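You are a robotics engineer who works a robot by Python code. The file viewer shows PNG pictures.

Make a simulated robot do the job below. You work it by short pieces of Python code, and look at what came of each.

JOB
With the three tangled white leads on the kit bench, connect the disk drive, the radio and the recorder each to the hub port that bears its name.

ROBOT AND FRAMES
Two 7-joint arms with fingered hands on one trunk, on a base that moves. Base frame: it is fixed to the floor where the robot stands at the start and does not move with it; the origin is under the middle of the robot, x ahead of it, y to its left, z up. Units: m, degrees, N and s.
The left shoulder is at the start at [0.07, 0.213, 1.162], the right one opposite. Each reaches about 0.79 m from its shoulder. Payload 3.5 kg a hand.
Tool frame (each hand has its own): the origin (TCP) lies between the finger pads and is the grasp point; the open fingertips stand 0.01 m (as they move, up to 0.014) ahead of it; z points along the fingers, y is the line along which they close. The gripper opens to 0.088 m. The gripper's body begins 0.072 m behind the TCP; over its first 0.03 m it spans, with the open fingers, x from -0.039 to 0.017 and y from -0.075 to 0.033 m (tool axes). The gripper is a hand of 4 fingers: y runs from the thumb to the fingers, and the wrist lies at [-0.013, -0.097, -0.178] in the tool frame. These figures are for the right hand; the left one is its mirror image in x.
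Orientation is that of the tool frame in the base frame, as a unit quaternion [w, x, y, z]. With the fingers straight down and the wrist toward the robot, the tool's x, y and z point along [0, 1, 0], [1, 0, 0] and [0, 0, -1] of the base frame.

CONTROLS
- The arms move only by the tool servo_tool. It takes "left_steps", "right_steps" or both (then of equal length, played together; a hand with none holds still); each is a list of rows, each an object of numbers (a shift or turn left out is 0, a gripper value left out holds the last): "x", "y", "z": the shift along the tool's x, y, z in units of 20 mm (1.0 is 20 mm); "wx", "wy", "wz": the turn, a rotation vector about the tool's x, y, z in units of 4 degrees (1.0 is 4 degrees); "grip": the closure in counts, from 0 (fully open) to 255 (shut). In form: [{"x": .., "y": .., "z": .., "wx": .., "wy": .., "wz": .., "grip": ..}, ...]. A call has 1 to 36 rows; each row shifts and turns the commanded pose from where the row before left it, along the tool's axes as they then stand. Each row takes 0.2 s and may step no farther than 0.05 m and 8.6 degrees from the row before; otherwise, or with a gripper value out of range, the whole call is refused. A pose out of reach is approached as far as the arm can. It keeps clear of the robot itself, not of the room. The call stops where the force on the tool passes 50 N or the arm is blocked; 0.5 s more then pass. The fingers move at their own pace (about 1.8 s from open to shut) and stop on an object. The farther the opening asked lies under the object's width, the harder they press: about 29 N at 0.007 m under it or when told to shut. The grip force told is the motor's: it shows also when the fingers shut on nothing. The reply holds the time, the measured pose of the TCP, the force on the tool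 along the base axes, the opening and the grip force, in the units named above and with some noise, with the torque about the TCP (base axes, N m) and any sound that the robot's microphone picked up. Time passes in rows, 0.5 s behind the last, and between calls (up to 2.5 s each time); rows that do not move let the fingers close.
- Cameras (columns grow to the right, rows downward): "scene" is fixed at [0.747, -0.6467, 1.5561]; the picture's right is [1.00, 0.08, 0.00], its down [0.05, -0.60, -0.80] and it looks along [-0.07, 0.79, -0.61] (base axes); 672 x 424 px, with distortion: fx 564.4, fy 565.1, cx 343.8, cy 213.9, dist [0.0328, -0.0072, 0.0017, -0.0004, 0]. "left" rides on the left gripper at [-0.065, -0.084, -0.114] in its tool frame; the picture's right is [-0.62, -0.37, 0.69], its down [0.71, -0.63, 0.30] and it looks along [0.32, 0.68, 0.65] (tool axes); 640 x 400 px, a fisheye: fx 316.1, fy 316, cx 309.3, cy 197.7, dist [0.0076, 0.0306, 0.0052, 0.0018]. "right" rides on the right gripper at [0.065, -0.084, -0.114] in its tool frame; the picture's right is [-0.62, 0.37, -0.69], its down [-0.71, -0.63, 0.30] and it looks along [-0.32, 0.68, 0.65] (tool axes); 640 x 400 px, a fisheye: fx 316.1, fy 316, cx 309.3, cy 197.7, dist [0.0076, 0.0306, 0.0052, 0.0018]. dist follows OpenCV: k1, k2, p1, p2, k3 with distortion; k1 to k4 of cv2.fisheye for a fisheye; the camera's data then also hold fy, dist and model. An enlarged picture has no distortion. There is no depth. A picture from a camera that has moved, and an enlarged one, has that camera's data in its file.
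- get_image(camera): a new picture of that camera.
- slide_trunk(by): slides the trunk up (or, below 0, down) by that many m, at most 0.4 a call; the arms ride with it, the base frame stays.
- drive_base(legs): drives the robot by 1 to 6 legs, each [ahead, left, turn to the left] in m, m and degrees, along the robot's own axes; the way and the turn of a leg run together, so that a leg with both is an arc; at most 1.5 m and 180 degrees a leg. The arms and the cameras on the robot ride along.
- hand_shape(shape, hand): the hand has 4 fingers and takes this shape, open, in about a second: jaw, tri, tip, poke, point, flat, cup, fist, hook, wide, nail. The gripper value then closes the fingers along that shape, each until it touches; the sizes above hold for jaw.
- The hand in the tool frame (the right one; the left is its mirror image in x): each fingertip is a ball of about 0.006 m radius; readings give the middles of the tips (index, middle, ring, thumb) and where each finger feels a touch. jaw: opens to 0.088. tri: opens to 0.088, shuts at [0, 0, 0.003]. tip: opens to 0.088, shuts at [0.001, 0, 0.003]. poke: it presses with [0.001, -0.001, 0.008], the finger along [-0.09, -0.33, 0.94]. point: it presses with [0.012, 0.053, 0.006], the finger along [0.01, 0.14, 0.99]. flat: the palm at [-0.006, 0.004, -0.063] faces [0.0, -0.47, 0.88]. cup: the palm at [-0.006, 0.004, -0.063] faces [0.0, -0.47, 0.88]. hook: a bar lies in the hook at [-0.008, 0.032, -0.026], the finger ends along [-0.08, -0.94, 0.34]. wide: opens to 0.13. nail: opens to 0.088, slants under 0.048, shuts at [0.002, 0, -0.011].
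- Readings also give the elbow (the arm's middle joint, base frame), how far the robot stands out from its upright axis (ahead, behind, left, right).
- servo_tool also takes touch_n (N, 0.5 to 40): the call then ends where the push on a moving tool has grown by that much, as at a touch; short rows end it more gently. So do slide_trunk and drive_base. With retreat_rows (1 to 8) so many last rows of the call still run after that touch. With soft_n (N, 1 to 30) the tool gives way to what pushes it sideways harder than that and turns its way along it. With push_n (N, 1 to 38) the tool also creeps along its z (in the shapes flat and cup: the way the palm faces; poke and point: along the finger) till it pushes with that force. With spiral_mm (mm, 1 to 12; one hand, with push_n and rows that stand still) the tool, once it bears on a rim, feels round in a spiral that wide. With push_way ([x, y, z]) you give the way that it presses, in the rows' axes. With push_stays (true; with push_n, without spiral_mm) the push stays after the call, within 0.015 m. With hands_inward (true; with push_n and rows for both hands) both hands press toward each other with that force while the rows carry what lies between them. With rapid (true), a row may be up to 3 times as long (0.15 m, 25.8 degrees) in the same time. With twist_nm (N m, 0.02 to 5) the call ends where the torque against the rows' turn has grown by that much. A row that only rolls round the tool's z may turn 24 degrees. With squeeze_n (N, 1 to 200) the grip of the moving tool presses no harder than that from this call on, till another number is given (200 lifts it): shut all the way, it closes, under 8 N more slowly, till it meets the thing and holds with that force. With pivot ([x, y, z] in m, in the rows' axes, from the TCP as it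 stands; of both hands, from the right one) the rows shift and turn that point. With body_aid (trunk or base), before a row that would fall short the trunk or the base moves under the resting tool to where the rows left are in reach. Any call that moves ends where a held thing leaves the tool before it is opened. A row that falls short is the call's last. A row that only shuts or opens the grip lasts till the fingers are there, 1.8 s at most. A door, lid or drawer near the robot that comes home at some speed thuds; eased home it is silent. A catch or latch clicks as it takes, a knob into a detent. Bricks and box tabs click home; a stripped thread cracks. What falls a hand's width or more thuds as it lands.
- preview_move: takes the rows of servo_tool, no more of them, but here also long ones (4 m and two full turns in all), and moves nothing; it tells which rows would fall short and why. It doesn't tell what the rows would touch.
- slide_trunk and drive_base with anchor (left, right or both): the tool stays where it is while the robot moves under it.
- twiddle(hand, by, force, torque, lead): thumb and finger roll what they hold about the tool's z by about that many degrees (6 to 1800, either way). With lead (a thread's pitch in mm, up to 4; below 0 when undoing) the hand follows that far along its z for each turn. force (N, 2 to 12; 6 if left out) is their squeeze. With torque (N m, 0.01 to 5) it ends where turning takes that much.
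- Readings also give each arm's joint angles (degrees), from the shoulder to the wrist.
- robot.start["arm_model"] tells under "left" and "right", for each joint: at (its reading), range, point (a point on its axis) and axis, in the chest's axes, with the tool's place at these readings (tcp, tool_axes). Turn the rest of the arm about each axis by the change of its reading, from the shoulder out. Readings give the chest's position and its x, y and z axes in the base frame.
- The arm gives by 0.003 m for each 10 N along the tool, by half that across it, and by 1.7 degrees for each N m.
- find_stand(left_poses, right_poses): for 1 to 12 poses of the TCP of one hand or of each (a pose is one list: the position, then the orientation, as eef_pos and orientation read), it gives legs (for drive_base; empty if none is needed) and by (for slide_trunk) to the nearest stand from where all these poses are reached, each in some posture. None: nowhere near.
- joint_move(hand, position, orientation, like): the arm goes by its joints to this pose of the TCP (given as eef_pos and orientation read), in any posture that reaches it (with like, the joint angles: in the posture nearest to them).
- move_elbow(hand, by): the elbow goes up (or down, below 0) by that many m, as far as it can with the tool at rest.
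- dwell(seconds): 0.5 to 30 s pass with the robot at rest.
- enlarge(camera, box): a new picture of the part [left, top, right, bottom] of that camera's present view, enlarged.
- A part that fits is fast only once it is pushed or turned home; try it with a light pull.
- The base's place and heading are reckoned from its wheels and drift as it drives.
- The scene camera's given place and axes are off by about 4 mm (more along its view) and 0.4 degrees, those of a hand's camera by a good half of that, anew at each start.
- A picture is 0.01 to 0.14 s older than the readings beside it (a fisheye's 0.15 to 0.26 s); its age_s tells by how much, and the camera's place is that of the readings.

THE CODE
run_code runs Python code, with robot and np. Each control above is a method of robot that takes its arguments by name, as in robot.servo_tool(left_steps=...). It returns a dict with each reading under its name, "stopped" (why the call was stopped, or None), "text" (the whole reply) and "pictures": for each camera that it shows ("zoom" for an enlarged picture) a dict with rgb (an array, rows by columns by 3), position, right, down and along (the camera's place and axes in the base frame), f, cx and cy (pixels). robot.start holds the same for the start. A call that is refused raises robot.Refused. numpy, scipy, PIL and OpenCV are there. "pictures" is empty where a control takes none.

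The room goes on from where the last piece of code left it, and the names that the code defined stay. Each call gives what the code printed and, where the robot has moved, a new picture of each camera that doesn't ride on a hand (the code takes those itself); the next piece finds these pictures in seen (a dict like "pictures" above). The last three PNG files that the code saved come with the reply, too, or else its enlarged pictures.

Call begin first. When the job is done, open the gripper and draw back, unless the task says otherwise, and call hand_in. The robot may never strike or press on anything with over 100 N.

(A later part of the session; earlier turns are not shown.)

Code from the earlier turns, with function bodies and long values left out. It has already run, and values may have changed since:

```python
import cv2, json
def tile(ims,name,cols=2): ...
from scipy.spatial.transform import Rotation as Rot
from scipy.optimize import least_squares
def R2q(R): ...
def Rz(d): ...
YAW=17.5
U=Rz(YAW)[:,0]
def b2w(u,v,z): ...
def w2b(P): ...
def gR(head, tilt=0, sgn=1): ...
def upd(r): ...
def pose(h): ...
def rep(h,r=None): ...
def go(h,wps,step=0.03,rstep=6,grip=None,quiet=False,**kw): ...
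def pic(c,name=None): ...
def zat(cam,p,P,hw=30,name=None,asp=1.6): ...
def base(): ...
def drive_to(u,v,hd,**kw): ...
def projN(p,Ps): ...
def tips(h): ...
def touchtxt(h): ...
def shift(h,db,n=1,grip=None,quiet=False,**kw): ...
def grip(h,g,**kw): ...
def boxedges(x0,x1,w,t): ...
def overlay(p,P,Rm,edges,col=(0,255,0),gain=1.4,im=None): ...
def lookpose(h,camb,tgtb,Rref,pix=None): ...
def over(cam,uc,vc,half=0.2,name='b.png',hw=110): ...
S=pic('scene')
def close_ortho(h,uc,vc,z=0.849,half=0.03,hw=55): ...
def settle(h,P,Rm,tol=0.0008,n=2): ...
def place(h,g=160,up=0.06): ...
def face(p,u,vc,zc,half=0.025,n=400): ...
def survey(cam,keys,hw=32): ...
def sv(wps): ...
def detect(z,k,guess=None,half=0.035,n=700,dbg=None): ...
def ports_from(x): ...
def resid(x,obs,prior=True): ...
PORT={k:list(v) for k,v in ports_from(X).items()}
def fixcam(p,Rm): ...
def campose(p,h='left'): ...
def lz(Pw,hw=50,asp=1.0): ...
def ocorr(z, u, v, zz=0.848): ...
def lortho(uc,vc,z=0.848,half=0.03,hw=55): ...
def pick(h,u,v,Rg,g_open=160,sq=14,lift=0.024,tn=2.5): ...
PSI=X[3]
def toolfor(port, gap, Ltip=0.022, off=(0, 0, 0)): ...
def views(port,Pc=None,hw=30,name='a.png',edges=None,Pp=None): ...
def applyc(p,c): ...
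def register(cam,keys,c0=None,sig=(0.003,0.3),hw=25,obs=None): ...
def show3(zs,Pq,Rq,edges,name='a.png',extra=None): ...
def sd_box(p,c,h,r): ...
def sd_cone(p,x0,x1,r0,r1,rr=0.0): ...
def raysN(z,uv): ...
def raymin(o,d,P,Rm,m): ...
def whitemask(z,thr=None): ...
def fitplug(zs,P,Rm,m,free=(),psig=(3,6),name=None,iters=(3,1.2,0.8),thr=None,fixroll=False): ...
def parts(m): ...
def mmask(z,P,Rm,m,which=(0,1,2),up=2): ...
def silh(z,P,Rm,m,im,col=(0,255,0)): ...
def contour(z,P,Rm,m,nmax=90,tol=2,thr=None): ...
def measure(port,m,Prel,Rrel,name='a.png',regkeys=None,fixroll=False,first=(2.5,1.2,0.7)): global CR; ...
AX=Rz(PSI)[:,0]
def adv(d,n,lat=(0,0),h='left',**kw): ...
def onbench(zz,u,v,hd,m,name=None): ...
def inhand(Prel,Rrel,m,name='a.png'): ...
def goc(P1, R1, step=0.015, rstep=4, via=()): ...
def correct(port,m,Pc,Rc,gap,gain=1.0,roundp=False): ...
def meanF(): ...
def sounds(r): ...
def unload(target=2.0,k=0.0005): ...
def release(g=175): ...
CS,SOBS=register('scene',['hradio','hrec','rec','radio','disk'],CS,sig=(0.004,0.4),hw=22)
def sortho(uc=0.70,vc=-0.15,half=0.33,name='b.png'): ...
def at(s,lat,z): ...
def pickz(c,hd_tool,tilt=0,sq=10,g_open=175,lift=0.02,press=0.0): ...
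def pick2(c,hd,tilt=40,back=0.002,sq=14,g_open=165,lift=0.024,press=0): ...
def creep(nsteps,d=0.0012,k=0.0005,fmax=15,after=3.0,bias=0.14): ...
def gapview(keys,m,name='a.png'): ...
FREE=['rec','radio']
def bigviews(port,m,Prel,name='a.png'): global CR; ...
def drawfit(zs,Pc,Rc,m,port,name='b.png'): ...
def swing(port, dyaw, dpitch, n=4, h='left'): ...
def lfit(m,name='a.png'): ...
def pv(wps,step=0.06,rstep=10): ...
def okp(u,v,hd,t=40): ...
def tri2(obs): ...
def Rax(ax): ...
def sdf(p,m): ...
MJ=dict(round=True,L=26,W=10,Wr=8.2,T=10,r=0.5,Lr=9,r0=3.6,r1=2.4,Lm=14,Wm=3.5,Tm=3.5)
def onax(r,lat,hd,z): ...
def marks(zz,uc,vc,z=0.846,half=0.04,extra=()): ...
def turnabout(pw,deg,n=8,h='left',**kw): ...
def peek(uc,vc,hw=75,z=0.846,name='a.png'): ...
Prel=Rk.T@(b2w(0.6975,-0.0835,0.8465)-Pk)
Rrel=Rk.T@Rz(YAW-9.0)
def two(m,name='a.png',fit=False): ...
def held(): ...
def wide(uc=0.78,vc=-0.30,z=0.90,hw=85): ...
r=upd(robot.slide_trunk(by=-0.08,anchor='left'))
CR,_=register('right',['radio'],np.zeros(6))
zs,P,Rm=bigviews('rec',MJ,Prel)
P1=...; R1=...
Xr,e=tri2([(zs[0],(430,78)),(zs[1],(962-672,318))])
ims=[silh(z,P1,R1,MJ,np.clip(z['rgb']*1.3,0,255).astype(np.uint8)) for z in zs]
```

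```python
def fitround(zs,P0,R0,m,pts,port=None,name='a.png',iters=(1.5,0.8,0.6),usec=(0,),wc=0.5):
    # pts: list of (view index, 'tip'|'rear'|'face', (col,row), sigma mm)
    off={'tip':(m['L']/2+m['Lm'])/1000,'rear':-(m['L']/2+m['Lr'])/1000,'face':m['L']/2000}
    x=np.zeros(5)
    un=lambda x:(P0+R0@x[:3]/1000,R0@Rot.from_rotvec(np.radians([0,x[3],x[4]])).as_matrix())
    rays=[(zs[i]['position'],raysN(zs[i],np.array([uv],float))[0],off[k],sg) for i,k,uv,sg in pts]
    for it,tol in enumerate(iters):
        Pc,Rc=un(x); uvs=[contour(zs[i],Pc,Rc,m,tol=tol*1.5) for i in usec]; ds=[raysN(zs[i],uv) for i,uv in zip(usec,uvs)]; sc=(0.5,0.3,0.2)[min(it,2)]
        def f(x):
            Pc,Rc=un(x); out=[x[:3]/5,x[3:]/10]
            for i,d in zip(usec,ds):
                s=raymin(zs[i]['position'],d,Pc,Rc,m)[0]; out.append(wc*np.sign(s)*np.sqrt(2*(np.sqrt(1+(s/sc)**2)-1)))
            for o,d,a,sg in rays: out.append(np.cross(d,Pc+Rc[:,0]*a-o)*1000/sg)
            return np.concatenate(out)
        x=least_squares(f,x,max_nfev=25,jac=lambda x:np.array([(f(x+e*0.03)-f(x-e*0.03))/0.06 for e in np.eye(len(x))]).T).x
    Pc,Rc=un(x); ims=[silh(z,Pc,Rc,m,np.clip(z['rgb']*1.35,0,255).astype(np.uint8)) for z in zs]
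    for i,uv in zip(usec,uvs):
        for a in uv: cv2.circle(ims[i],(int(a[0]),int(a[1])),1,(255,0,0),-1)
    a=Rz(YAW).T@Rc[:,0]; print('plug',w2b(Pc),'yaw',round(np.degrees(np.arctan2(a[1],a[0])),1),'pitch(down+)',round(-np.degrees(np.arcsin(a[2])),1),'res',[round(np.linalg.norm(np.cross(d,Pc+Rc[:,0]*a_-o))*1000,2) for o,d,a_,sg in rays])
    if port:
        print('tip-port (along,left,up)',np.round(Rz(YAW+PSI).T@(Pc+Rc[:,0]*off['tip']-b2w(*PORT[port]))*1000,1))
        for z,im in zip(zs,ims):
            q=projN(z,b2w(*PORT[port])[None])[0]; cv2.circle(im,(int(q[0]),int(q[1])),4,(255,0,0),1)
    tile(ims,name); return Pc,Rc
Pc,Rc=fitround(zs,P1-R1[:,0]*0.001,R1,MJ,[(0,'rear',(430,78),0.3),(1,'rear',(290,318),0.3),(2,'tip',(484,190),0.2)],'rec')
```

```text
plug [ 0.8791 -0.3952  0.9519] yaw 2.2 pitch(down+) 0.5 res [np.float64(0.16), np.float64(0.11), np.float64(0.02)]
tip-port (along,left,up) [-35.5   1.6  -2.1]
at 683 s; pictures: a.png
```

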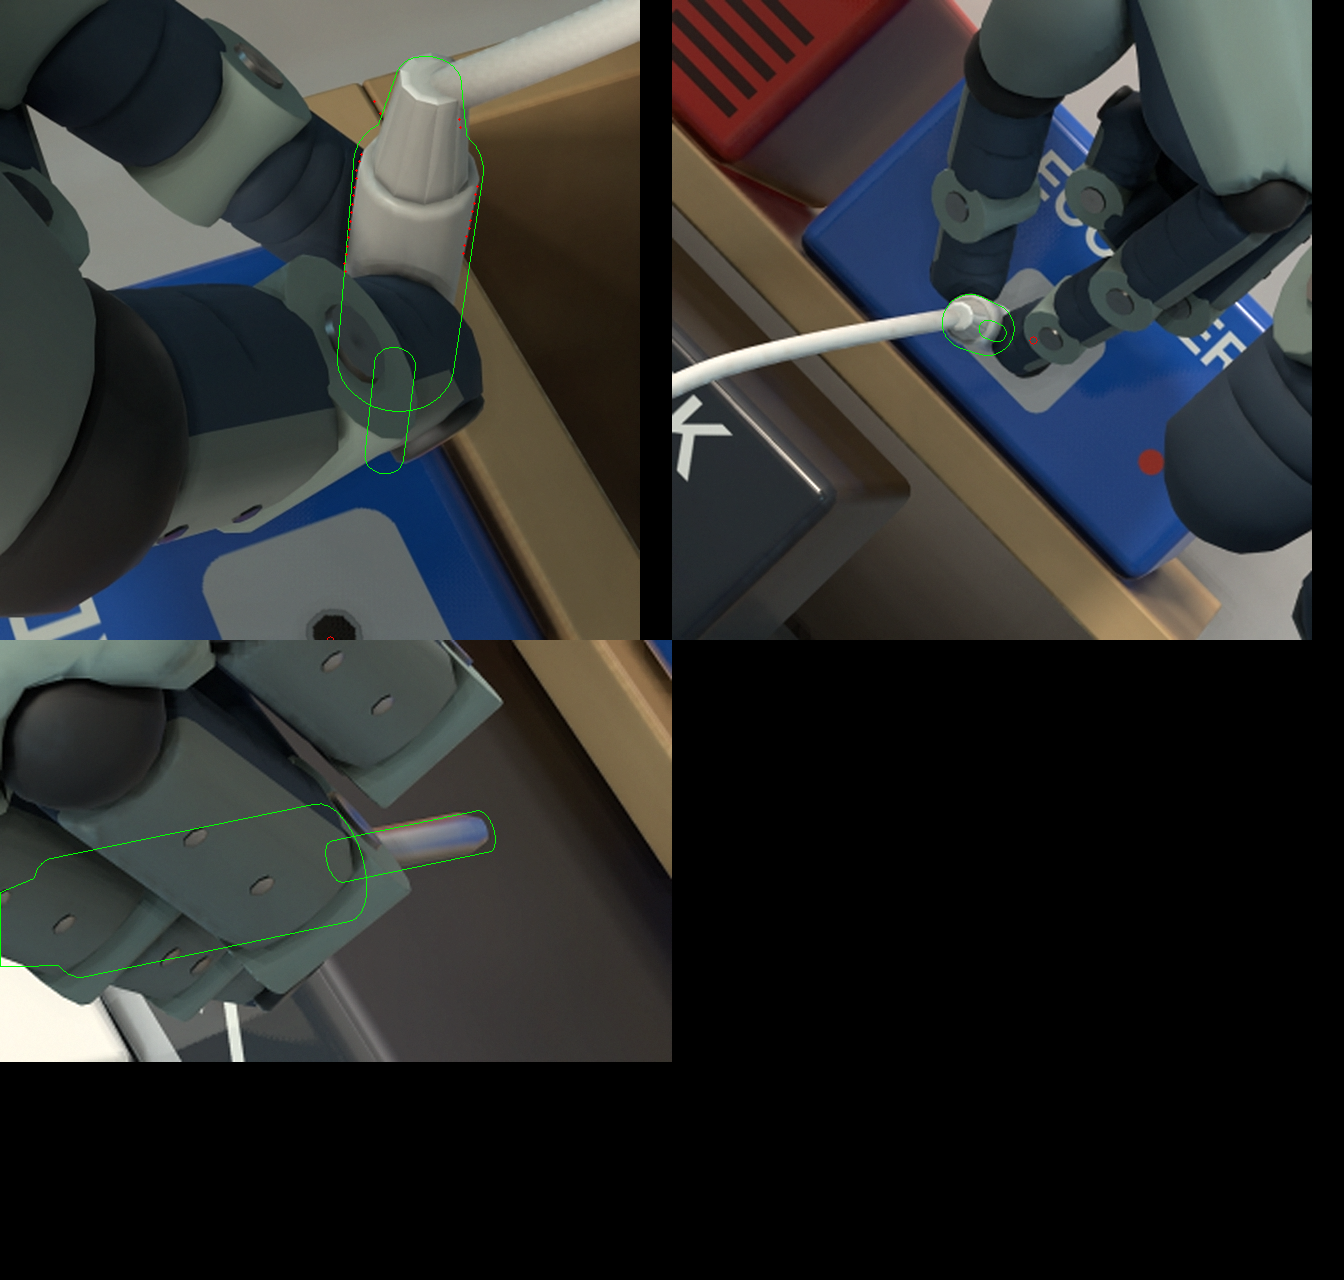

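```python
MJ.update(W=9.4,Wr=9.4,T=9.4,r0=3.7,r1=2.35)
Prel=Rm.T@(Pc-P); Rrel=Rm.T@Rc; print(Prel)
correct('rec',MJ,Pc,Rc,0.004,gain=0.7); held()
def three(port,m,name='a.png',reg=True):
    global CR
    keys=[k for k in FREE if k!=port]
    if reg and keys: CR,_=register('right',keys,CR,sig=(0.002,0.3))
    z1=lz(pose('left')[0]+U*0.006,55); P,Rm=z1['tool']; Pq=P+Rm@Prel
    pr=applyc(pic('right'),CR); z2=applyc(zat('right',pr,Pq+U*0.008,13,asp=1.0),CR)
    z3=applyc(zat('scene',applyc(S,CS),Pq+U*0.022,13),CS)
    zs=[z1,z2,z3]; ims=[]
    for z in zs:
        im=np.clip(z['rgb']*1.4,0,255).astype(np.uint8); silh(z,Pq,Rm@Rrel,m,im)
        q=projN(z,b2w(*PORT[port])[None])[0]; cv2.circle(im,(int(q[0]),int(q[1])),3,(255,0,0),1); ims.append(im)
    tile(ims,name); return zs,P,Rm
zs,P,Rm=three('rec',MJ)
```

```text
[-0.0018 -0.0015  0.0057]
t=686.3 left b=[ 0.9076 -0.3986  0.9617] F=[0.4, 0.4, -1.1] mean=[-0.01, -0.4, -0.24] open=0.0002 gf=2.7 q=[130.  27. -29.  77. -18.   4. -61.] stop=None
  tips [-0.001, 0.0066, 0.0033] [0.0005, -0.01, 0.0029] ['left_touch: [[-0.0021, 0.0034, 0.0057], -, -, [-0.001, -0.0048, 0.0055]]']
radio [-0.  -0.7 -0. ]
right [-0.1369  0.1173 -0.6455] [-0.0372  0.0489  0.0413] rms 0.002708133865699827
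at 686 s; pictures: scene, a.png
```

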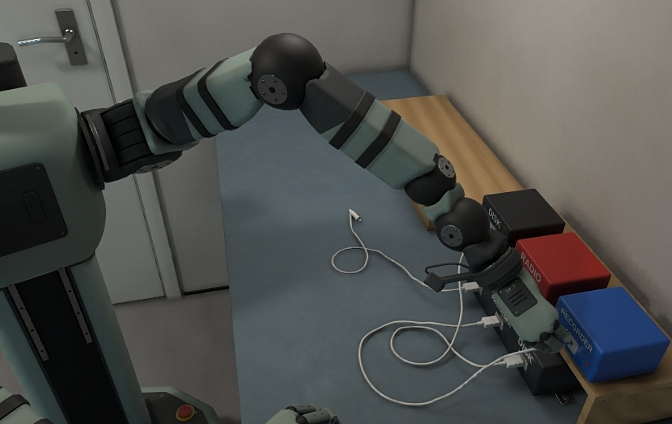

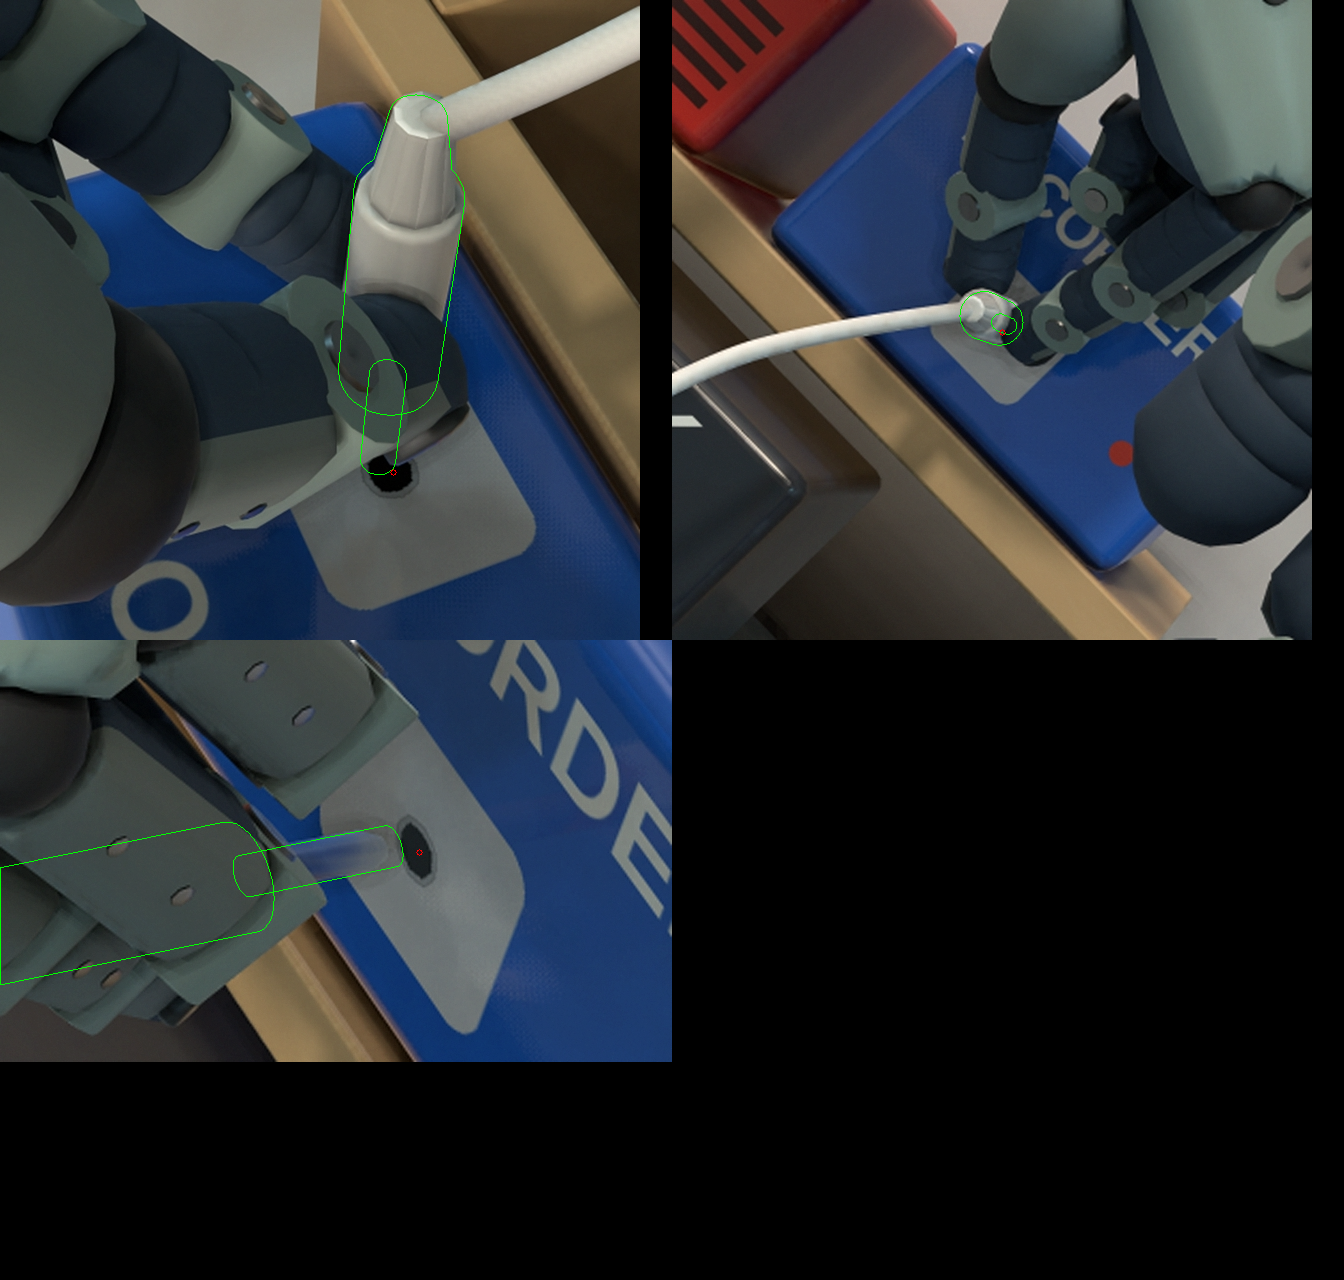

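```python
Pc,Rc=fitround(zs,P+Rm@Prel,Rm@Rrel,MJ,[(0,'rear',(420,116),0.3),(1,'rear',(301,314),0.3),(2,'tip',(395,206),0.2)],'rec',name='b.png')
def latsolve(obs,port):
    # obs: list of (view, point on plug axis (3D), axis, hole px): find lateral shift (left,up) that makes the axis hit the hole in every view
    A=[];b=[]; Rp=Rz(YAW+PSI)
    for z,Q,ax,uv in obs:
        d=raysN(z,np.array([uv],float))[0]; n=np.cross(d,ax); n/=np.linalg.norm(n)
        A.append([n@Rp[:,1],n@Rp[:,2]]); b.append(n@(z['position']-Q))
    return np.linalg.lstsq(np.array(A),np.array(b),rcond=None)[0]
lat=latsolve([(zs[0],Pc,Rc[:,0],(388,473)),(zs[2],Pc,Rc[:,0],(418,212))],'rec'); print('shift left,up',lat*1000)
Prel=Rm.T@(Pc-P); Rrel=Rm.T@Rc
adv(0.002,2,lat=lat); upd(robot.dwell(seconds=0.5))
zs,P,Rm=three('rec',MJ)
```

```text
plug [ 0.9112 -0.3963  0.9559] yaw 0.7 pitch(down+) -1.2 res [np.float64(0.27), np.float64(0.41), np.float64(0.08)]
tip-port (along,left,up) [-3.5 -0.8  2.7]
shift left,up [ 0.5508 -2.305 ]
t=687.0 left b=[ 0.9104 -0.3985  0.9601] F=[0.1, -0.1, -0.2] mean=None open=0.0002 gf=3.2 q=[130.  27. -29.  76. -18.   4. -61.] stop=None
    [[-0.001, 0.0066, 0.0033], [0.0073, -0.0031, -0.0444], [0.0205, -0.0047, -0.0515], [0.0005, -0.01, 0.0029]] ['left_touch: [[-0.0022, 0.0032, 0.0052], -, -, [-0.0009, -0.0046, 0.005]]'] []
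radio [-0.  -0.1 -0.1]
right [-0.1637  0.1515 -0.6298] [-0.0347  0.0466  0.0506] rms 0.0006003669008787357
at 688 s; pictures: scene, b.png, a.png
```

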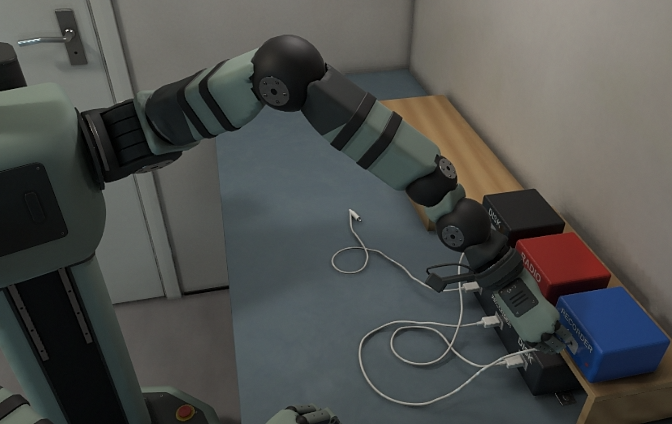

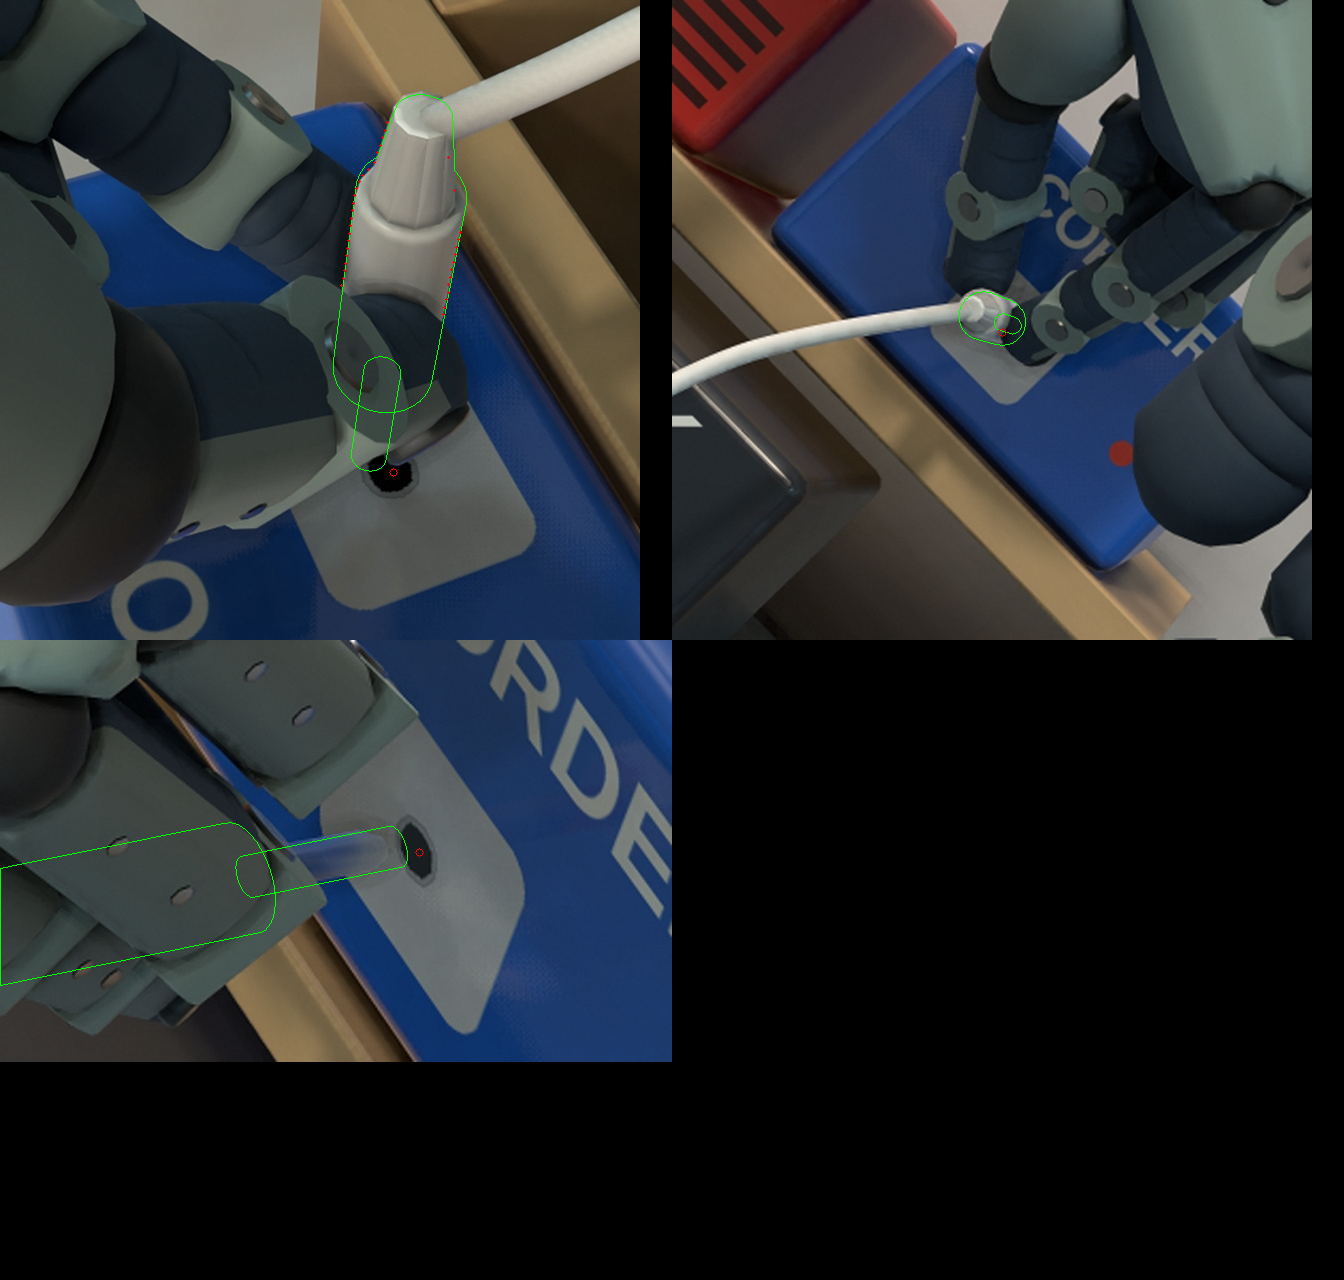

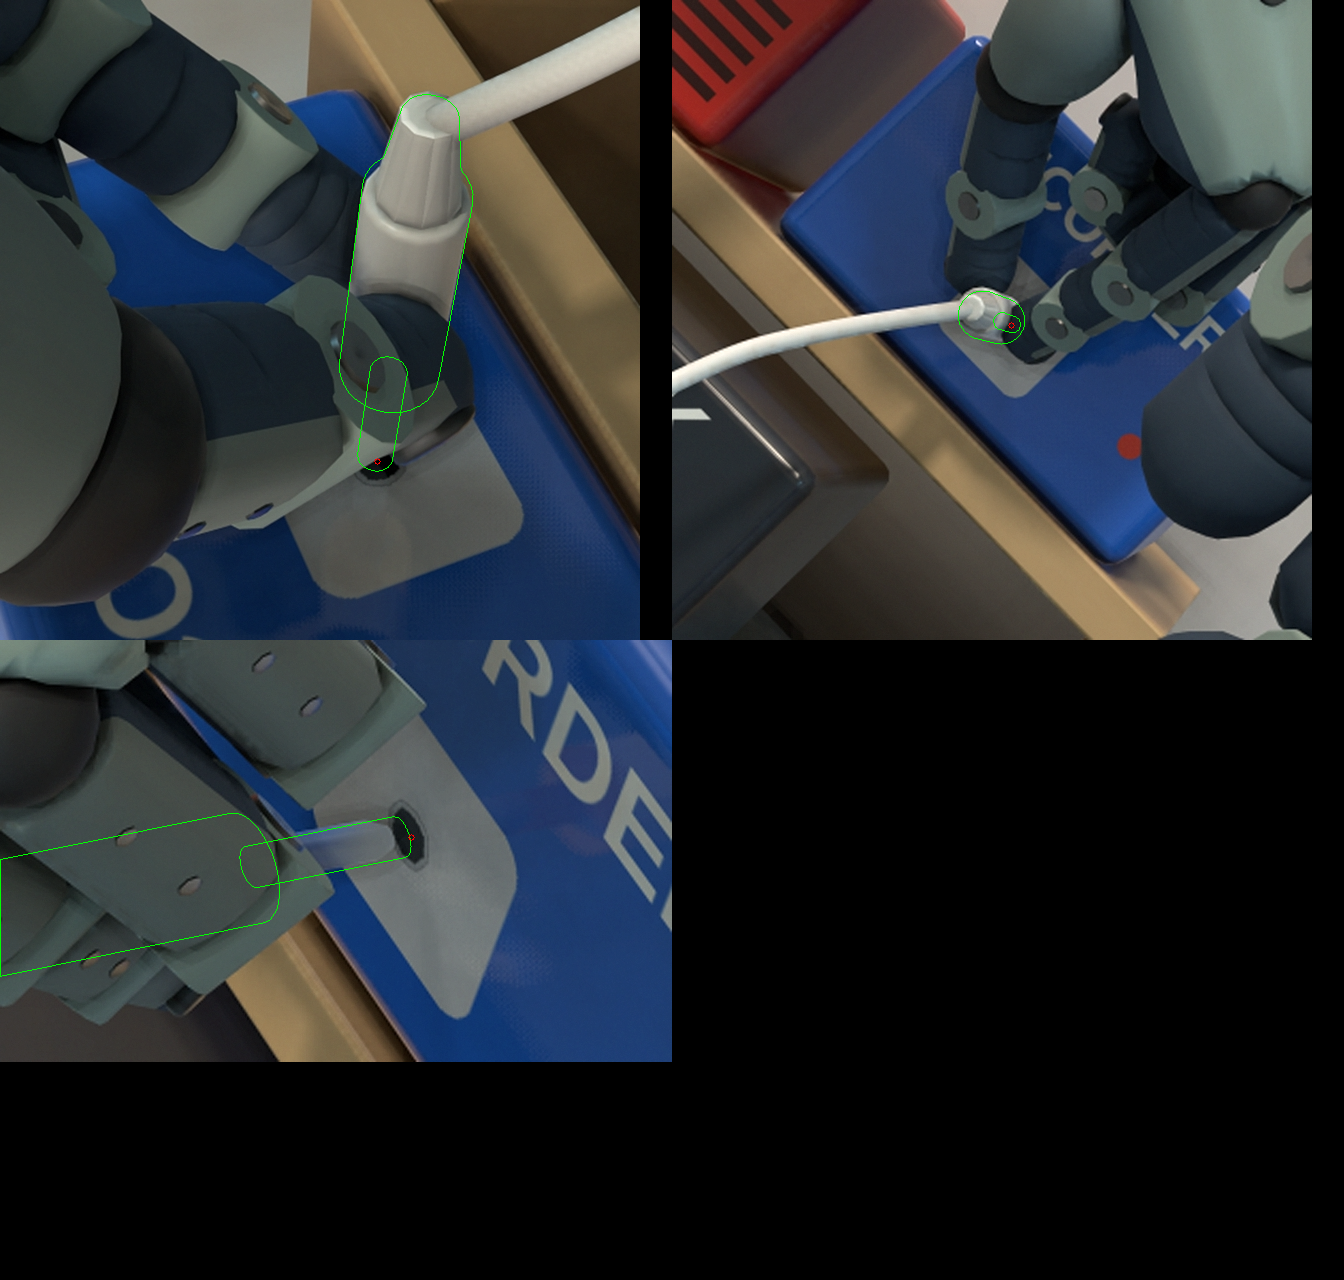

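```python
ustart=w2b(pose('left')[0])
def inch(n,d=0.001,fmax=1.5,lat=(0,0)):
    for i in range(n):
        P,Rm=pose('left'); v=Rm.T@b2w(*(AX*d+np.r_[0,lat]))/0.02
        r=upd(robot.servo_tool(left_steps=[dict(x=float(v[0]),y=float(v[1]),z=float(v[2])),{},{},{}]))
        F=meanF(); ft=r['left_fingertips']
        print(i,np.round((w2b(pose('left')[0])-ustart)*1000,1),'F',np.round(F,1),ft[0],ft[3],touchtxt('left'),r['stopped'],sounds(r))
        if -F[0]>fmax or r['stopped']: break
inch(4)
zs,P,Rm=three('rec',MJ)
```

```text
0 [ 1.4  0.8 -1. ] F [-0.   0.   0.1] [-0.001, 0.0066, 0.0033] [0.0005, -0.01, 0.0029] ['left_touch: [[-0.0017, 0.0025, 0.0068], -, -, [-0.0008, -0.0045, 0.0055]]'] None []
1 [ 1.5  2.  -0.8] F [-0.  -0.2 -0.3] [-0.001, 0.0066, 0.0033] [0.0005, -0.01, 0.0029] ['left_touch: [[-0.002, 0.0028, 0.0059], -, -, [-0.0011, -0.0052, 0.0047]]'] None []
2 [ 1.5  0.2 -1.8] F [-0.2  0.3 -0.1] [-0.001, 0.0066, 0.0033] [0.0005, -0.01, 0.0029] ['left_touch: [[-0.0018, 0.0024, 0.0063], -, -, [-0.0015, -0.0049, 0.0057]]'] None []
3 [ 2.9  0.8 -2. ] F [ 0.1  0.3 -0.1] [-0.001, 0.0066, 0.0033] [0.0005, -0.01, 0.0029] ['left_touch: [[-0.0018, 0.003, 0.0054], -, -, [-0.0015, -0.0061, 0.0052]]'] None []
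radio [-0.   0.1  0.1]
right [-0.1448  0.1243 -0.6816] [-0.042   0.0549  0.0436] rms 0.0007986398373053236
at 691 s; pictures: scene, a.png
```

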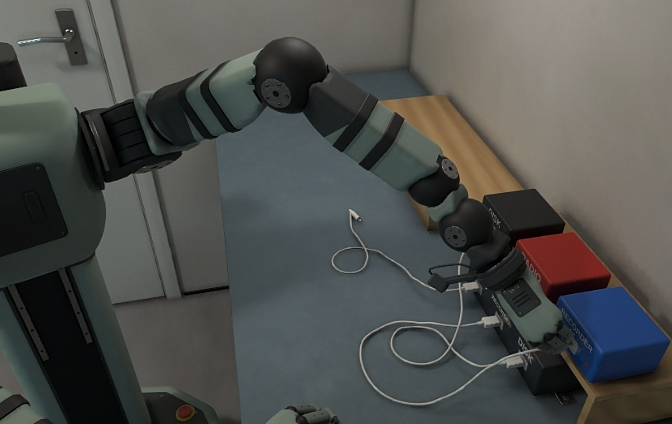

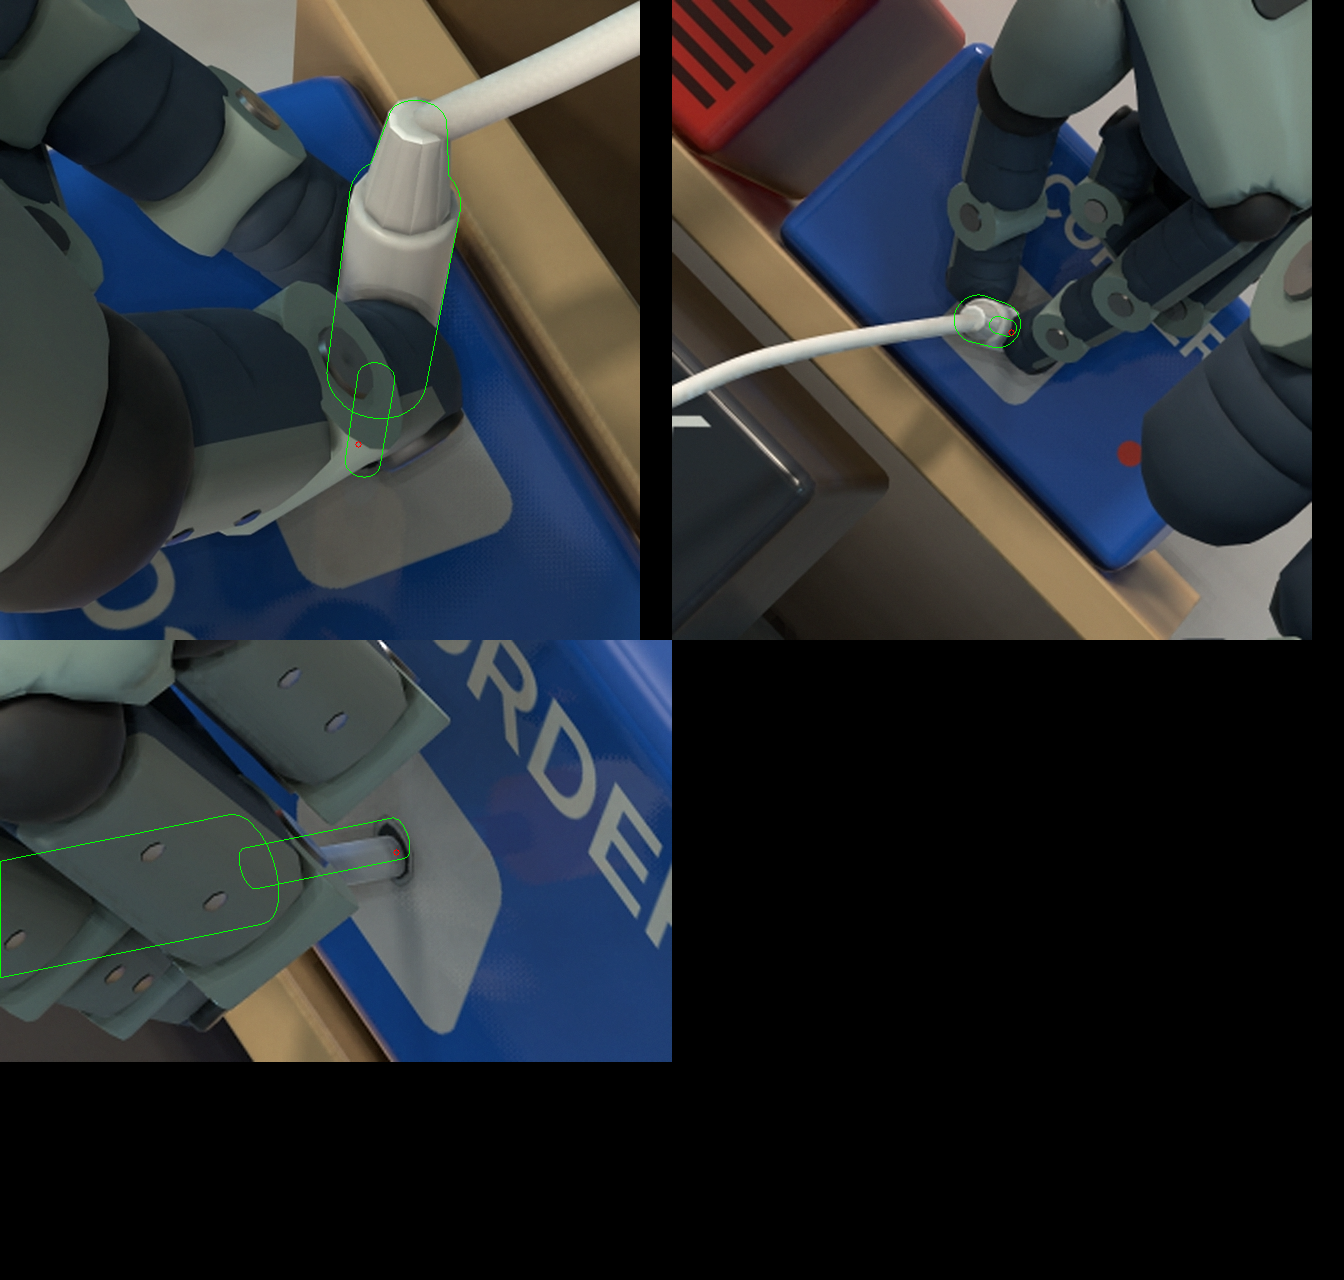

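```python
adv(0.0,1,lat=(0.0002,0.0007))
inch(5,fmax=1.2)
zs,P,Rm=three('rec',MJ)
```

```text
t=691.7 left b=[ 0.9131 -0.3977  0.9579] F=[0.0, -0.3, 0.0] mean=None open=0.0002 gf=2.9 q=[129.  28. -29.  75. -18.   3. -61.] stop=None
    [[-0.001, 0.0066, 0.0033], [0.0073, -0.0031, -0.0444], [0.0205, -0.0047, -0.0515], [0.0005, -0.01, 0.0029]] ['left_touch: [[-0.0022, 0.0033, 0.0065], -, -, [-0.0005, -0.0051, 0.0052]]'] []
0 [ 3.5  1.1 -1.5] F [-0.2 -0.   0.1] [-0.001, 0.0066, 0.0033] [0.0005, -0.01, 0.0029] ['left_touch: [[-0.0023, 0.0026, 0.0062], -, -, [-0.0008, -0.0047, 0.005]]'] None []
1 [ 4.1  0.8 -0.3] F [-0.5 -0.2 -0.4] [-0.001, 0.0066, 0.0033] [0.0005, -0.01, 0.0029] ['left_touch: [[-0.0027, 0.0031, 0.0064], -, -, [-0.001, -0.0048, 0.0054]]'] None []
2 [ 4.6  1.2 -0.6] F [-1.2 -0.3  0. ] [-0.001, 0.0066, 0.0033] [0.0005, -0.01, 0.0029] ['left_touch: [[-0.0032, 0.0027, 0.0062], -, -, [-0.0015, -0.0051, 0.0051]]'] None []
3 [6.5 1.  0.3] F [-2.2 -0.4 -0. ] [-0.001, 0.0066, 0.0033] [0.0005, -0.01, 0.0029] ['left_touch: [[-0.0019, 0.0029, 0.0053], -, -, [-0.0026, -0.0046, 0.0049]]'] None []
radio [-0.   0.1 -0. ]
right [-0.1285  0.1048 -0.6738] [-0.0412  0.0535  0.0381] rms 0.0003452904321530506
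at 695 s; pictures: scene, a.png
```

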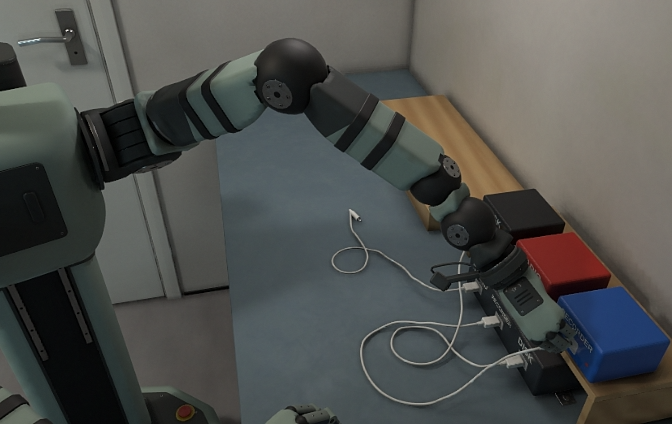

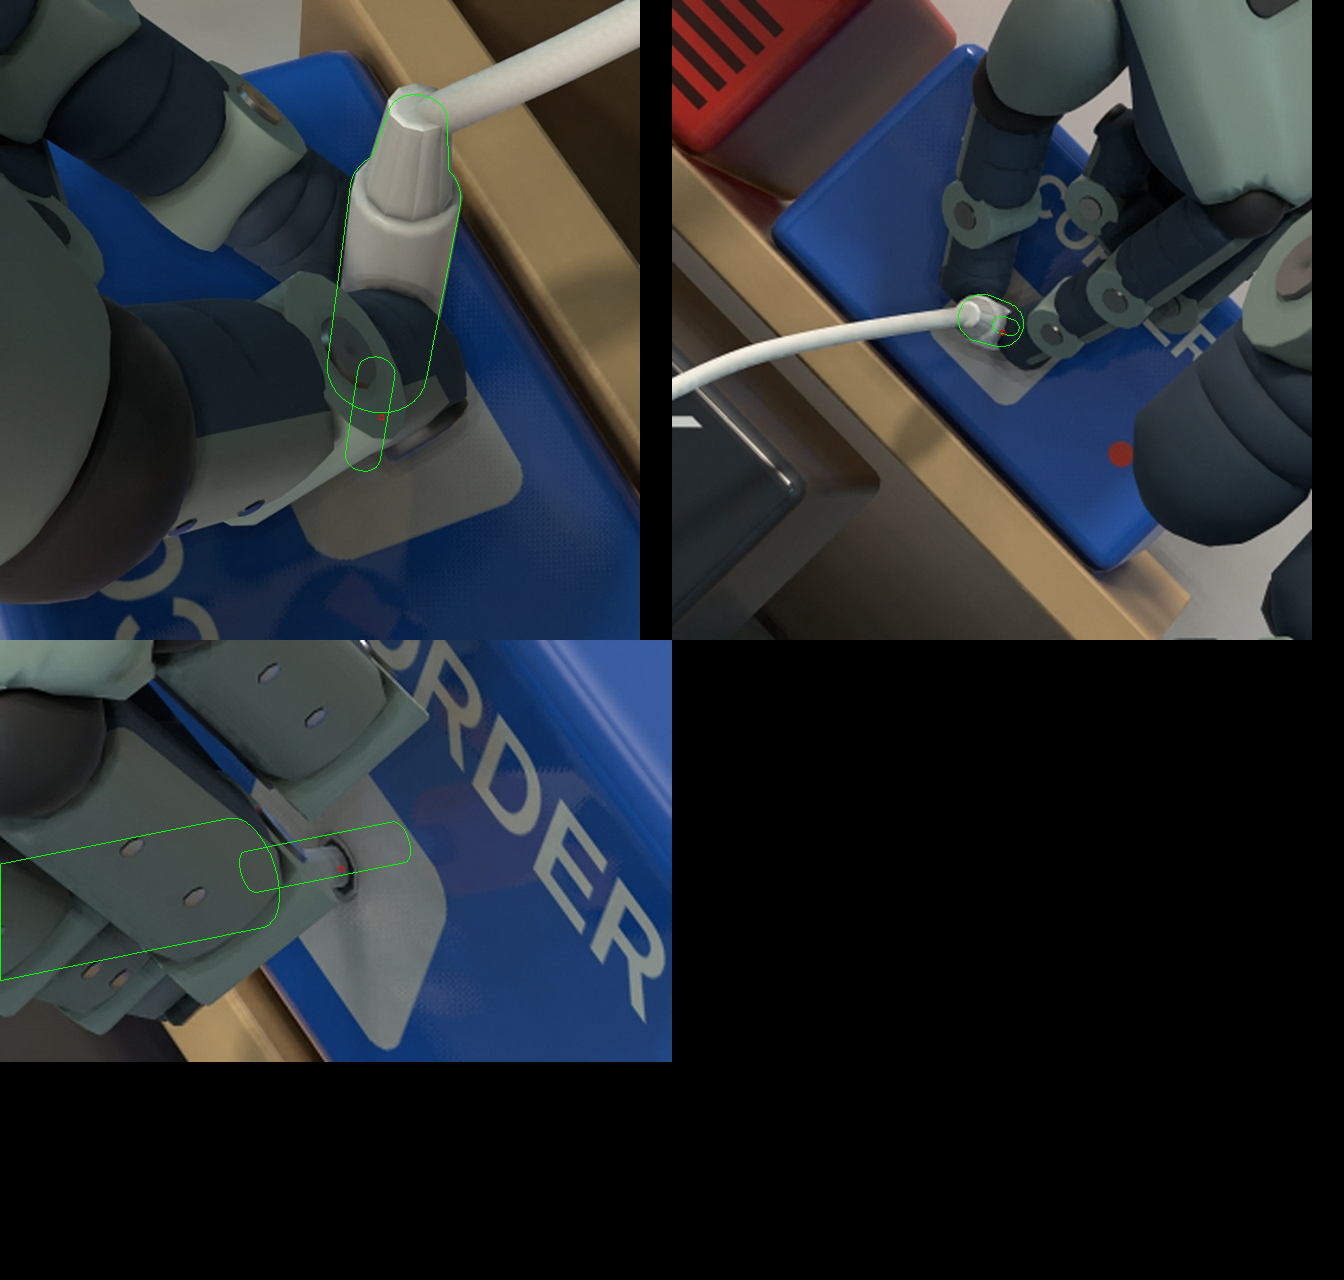

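```python
inch(4,fmax=4.0)
zs,P,Rm=three('rec',MJ)
```

```text
0 [ 6.2  0.6 -0.1] F [-3.3 -0.2 -0. ] [-0.001, 0.0066, 0.0033] [0.0005, -0.01, 0.0029] ['left_touch: [[-0.002, 0.0039, 0.0061], -, -, [-0.0015, -0.0055, 0.0053]]'] None []
1 [9.8 1.5 0.5] F [-1.7 -0.5  0.4] [-0.0003, 0.0037, 0.0027] [0.0002, -0.0061, 0.0024] [] None []
2 [10.8  2.1  0.6] F [-1.  -0.8  0.9] [-0.0003, 0.0037, 0.0027] [0.0002, -0.0061, 0.0024] [] None []
3 [10.8  2.3  0.3] F [-1.2 -0.7  1.6] [-0.0003, 0.0037, 0.0027] [0.0002, -0.0061, 0.0024] [] None []
radio [-0.  -0.1 -0. ]
right [-0.1405  0.1197 -0.6727] [-0.0408  0.0534  0.0422] rms 0.00024869957540542525
at 700 s; pictures: scene, a.png
```

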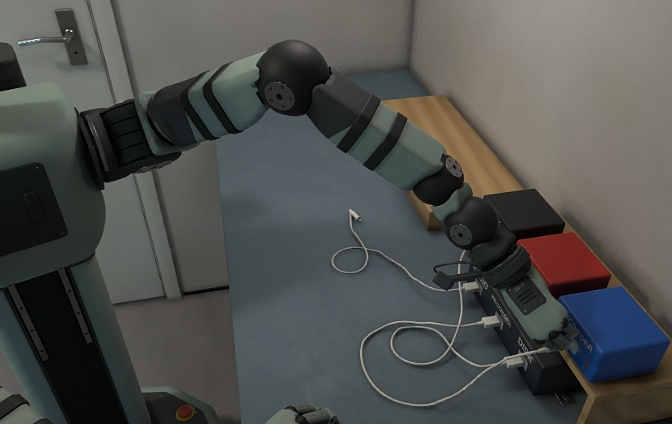

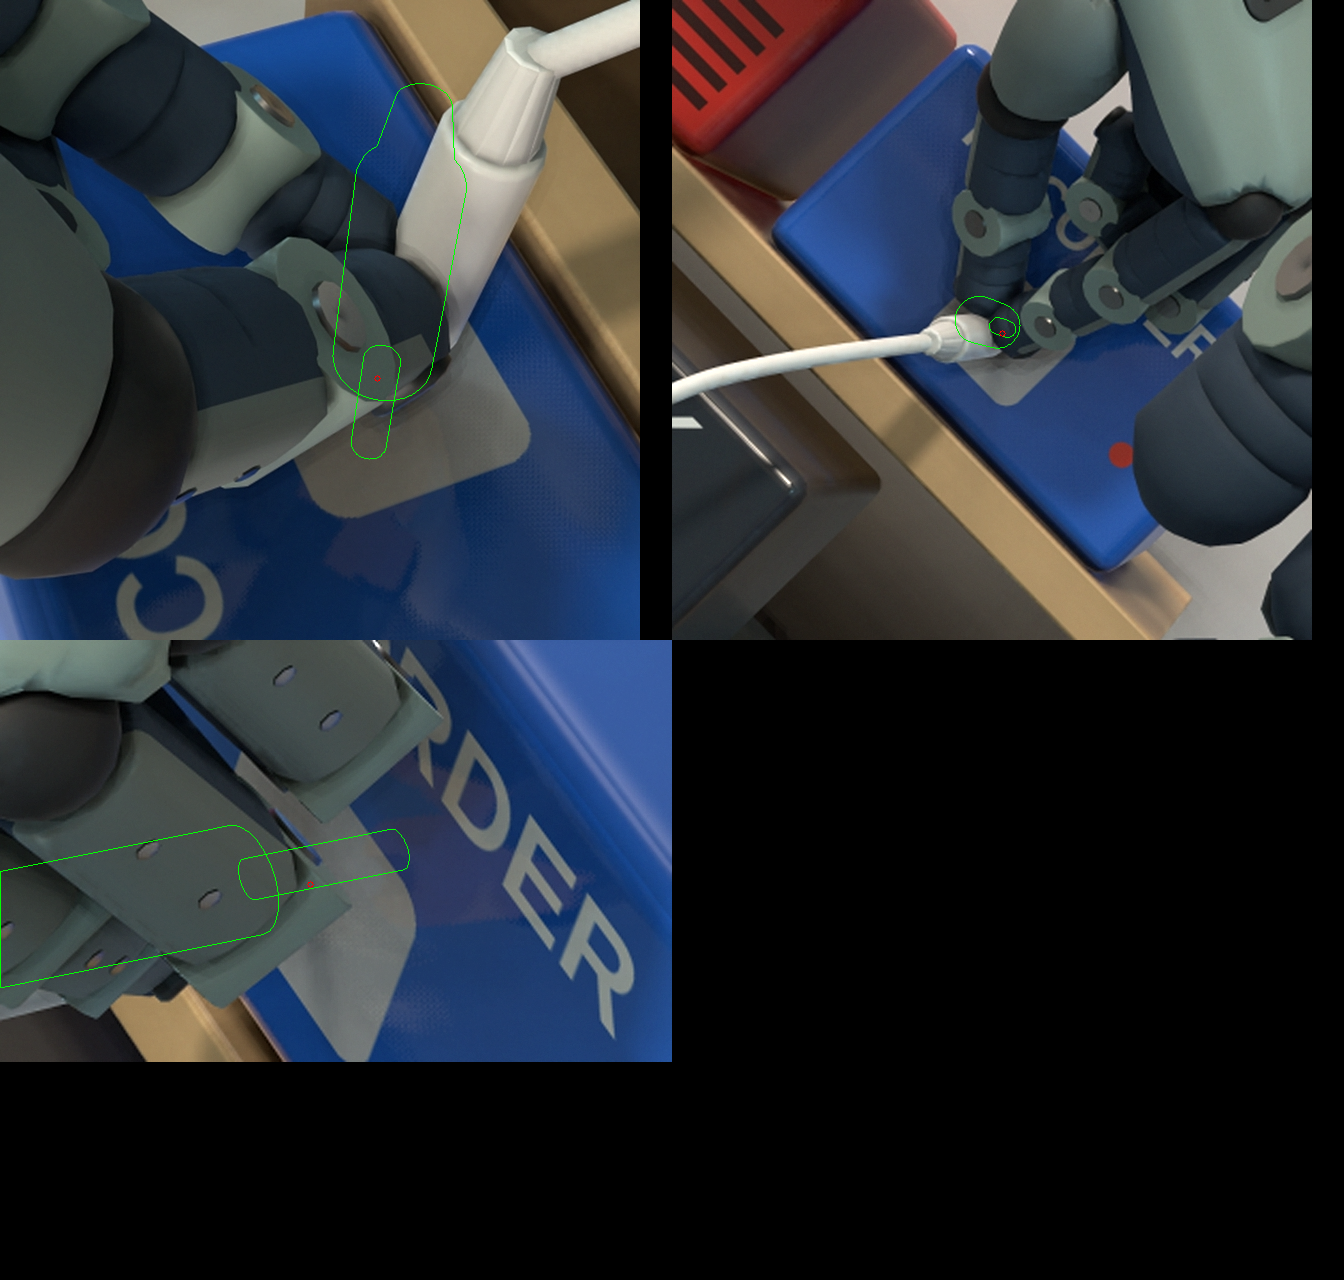

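```python
R0=Rz(YAW+PSI)@Rot.from_euler('y',-14,degrees=True).as_matrix(); P0=b2w(*PORT['rec'])-R0[:,0]*0.022
Pc,Rc=fitround(zs,P0,R0,MJ,[(0,'rear',(530,46),0.3),(1,'rear',(261,342),0.3)],'rec',name='b.png')
print(tips('left')[[0,3]])
r=upd(robot.servo_tool(left_steps=[{'grip':235},{'grip':222},{'grip':212},{},{},{}])); rep('left'); held()
zs,P,Rm=bigviews('rec',MJ,Prel)
```

```text
plug [ 0.9186 -0.3943  0.9487] yaw -2.5 pitch(down+) -9.4 res [np.float64(0.19), np.float64(0.41)]
tip-port (along,left,up) [ 3.7 -0.3 -0.7]
[[ 0.9227 -0.3998  0.9581]
 [ 0.9228 -0.39    0.9586]]
t=701.3 left b=[ 0.9221 -0.3963  0.9596] F=[-1.0, -0.2, 0.0] mean=[-0.43, -0.2, 0.31] open=0.0159 gf=0.1 q=[129.  28. -29.  73. -19.   2. -61.] stop=None
  tips [-0.0005, 0.0135, 0.0035] [-0.0001, -0.0132, 0.002] []
radio [-0.  0.  0.]
right [-0.1411  0.1196 -0.6829] [-0.0422  0.0551  0.0423] rms 0.0001330837330039173
at 701 s; pictures: scene, b.png, a.png
```

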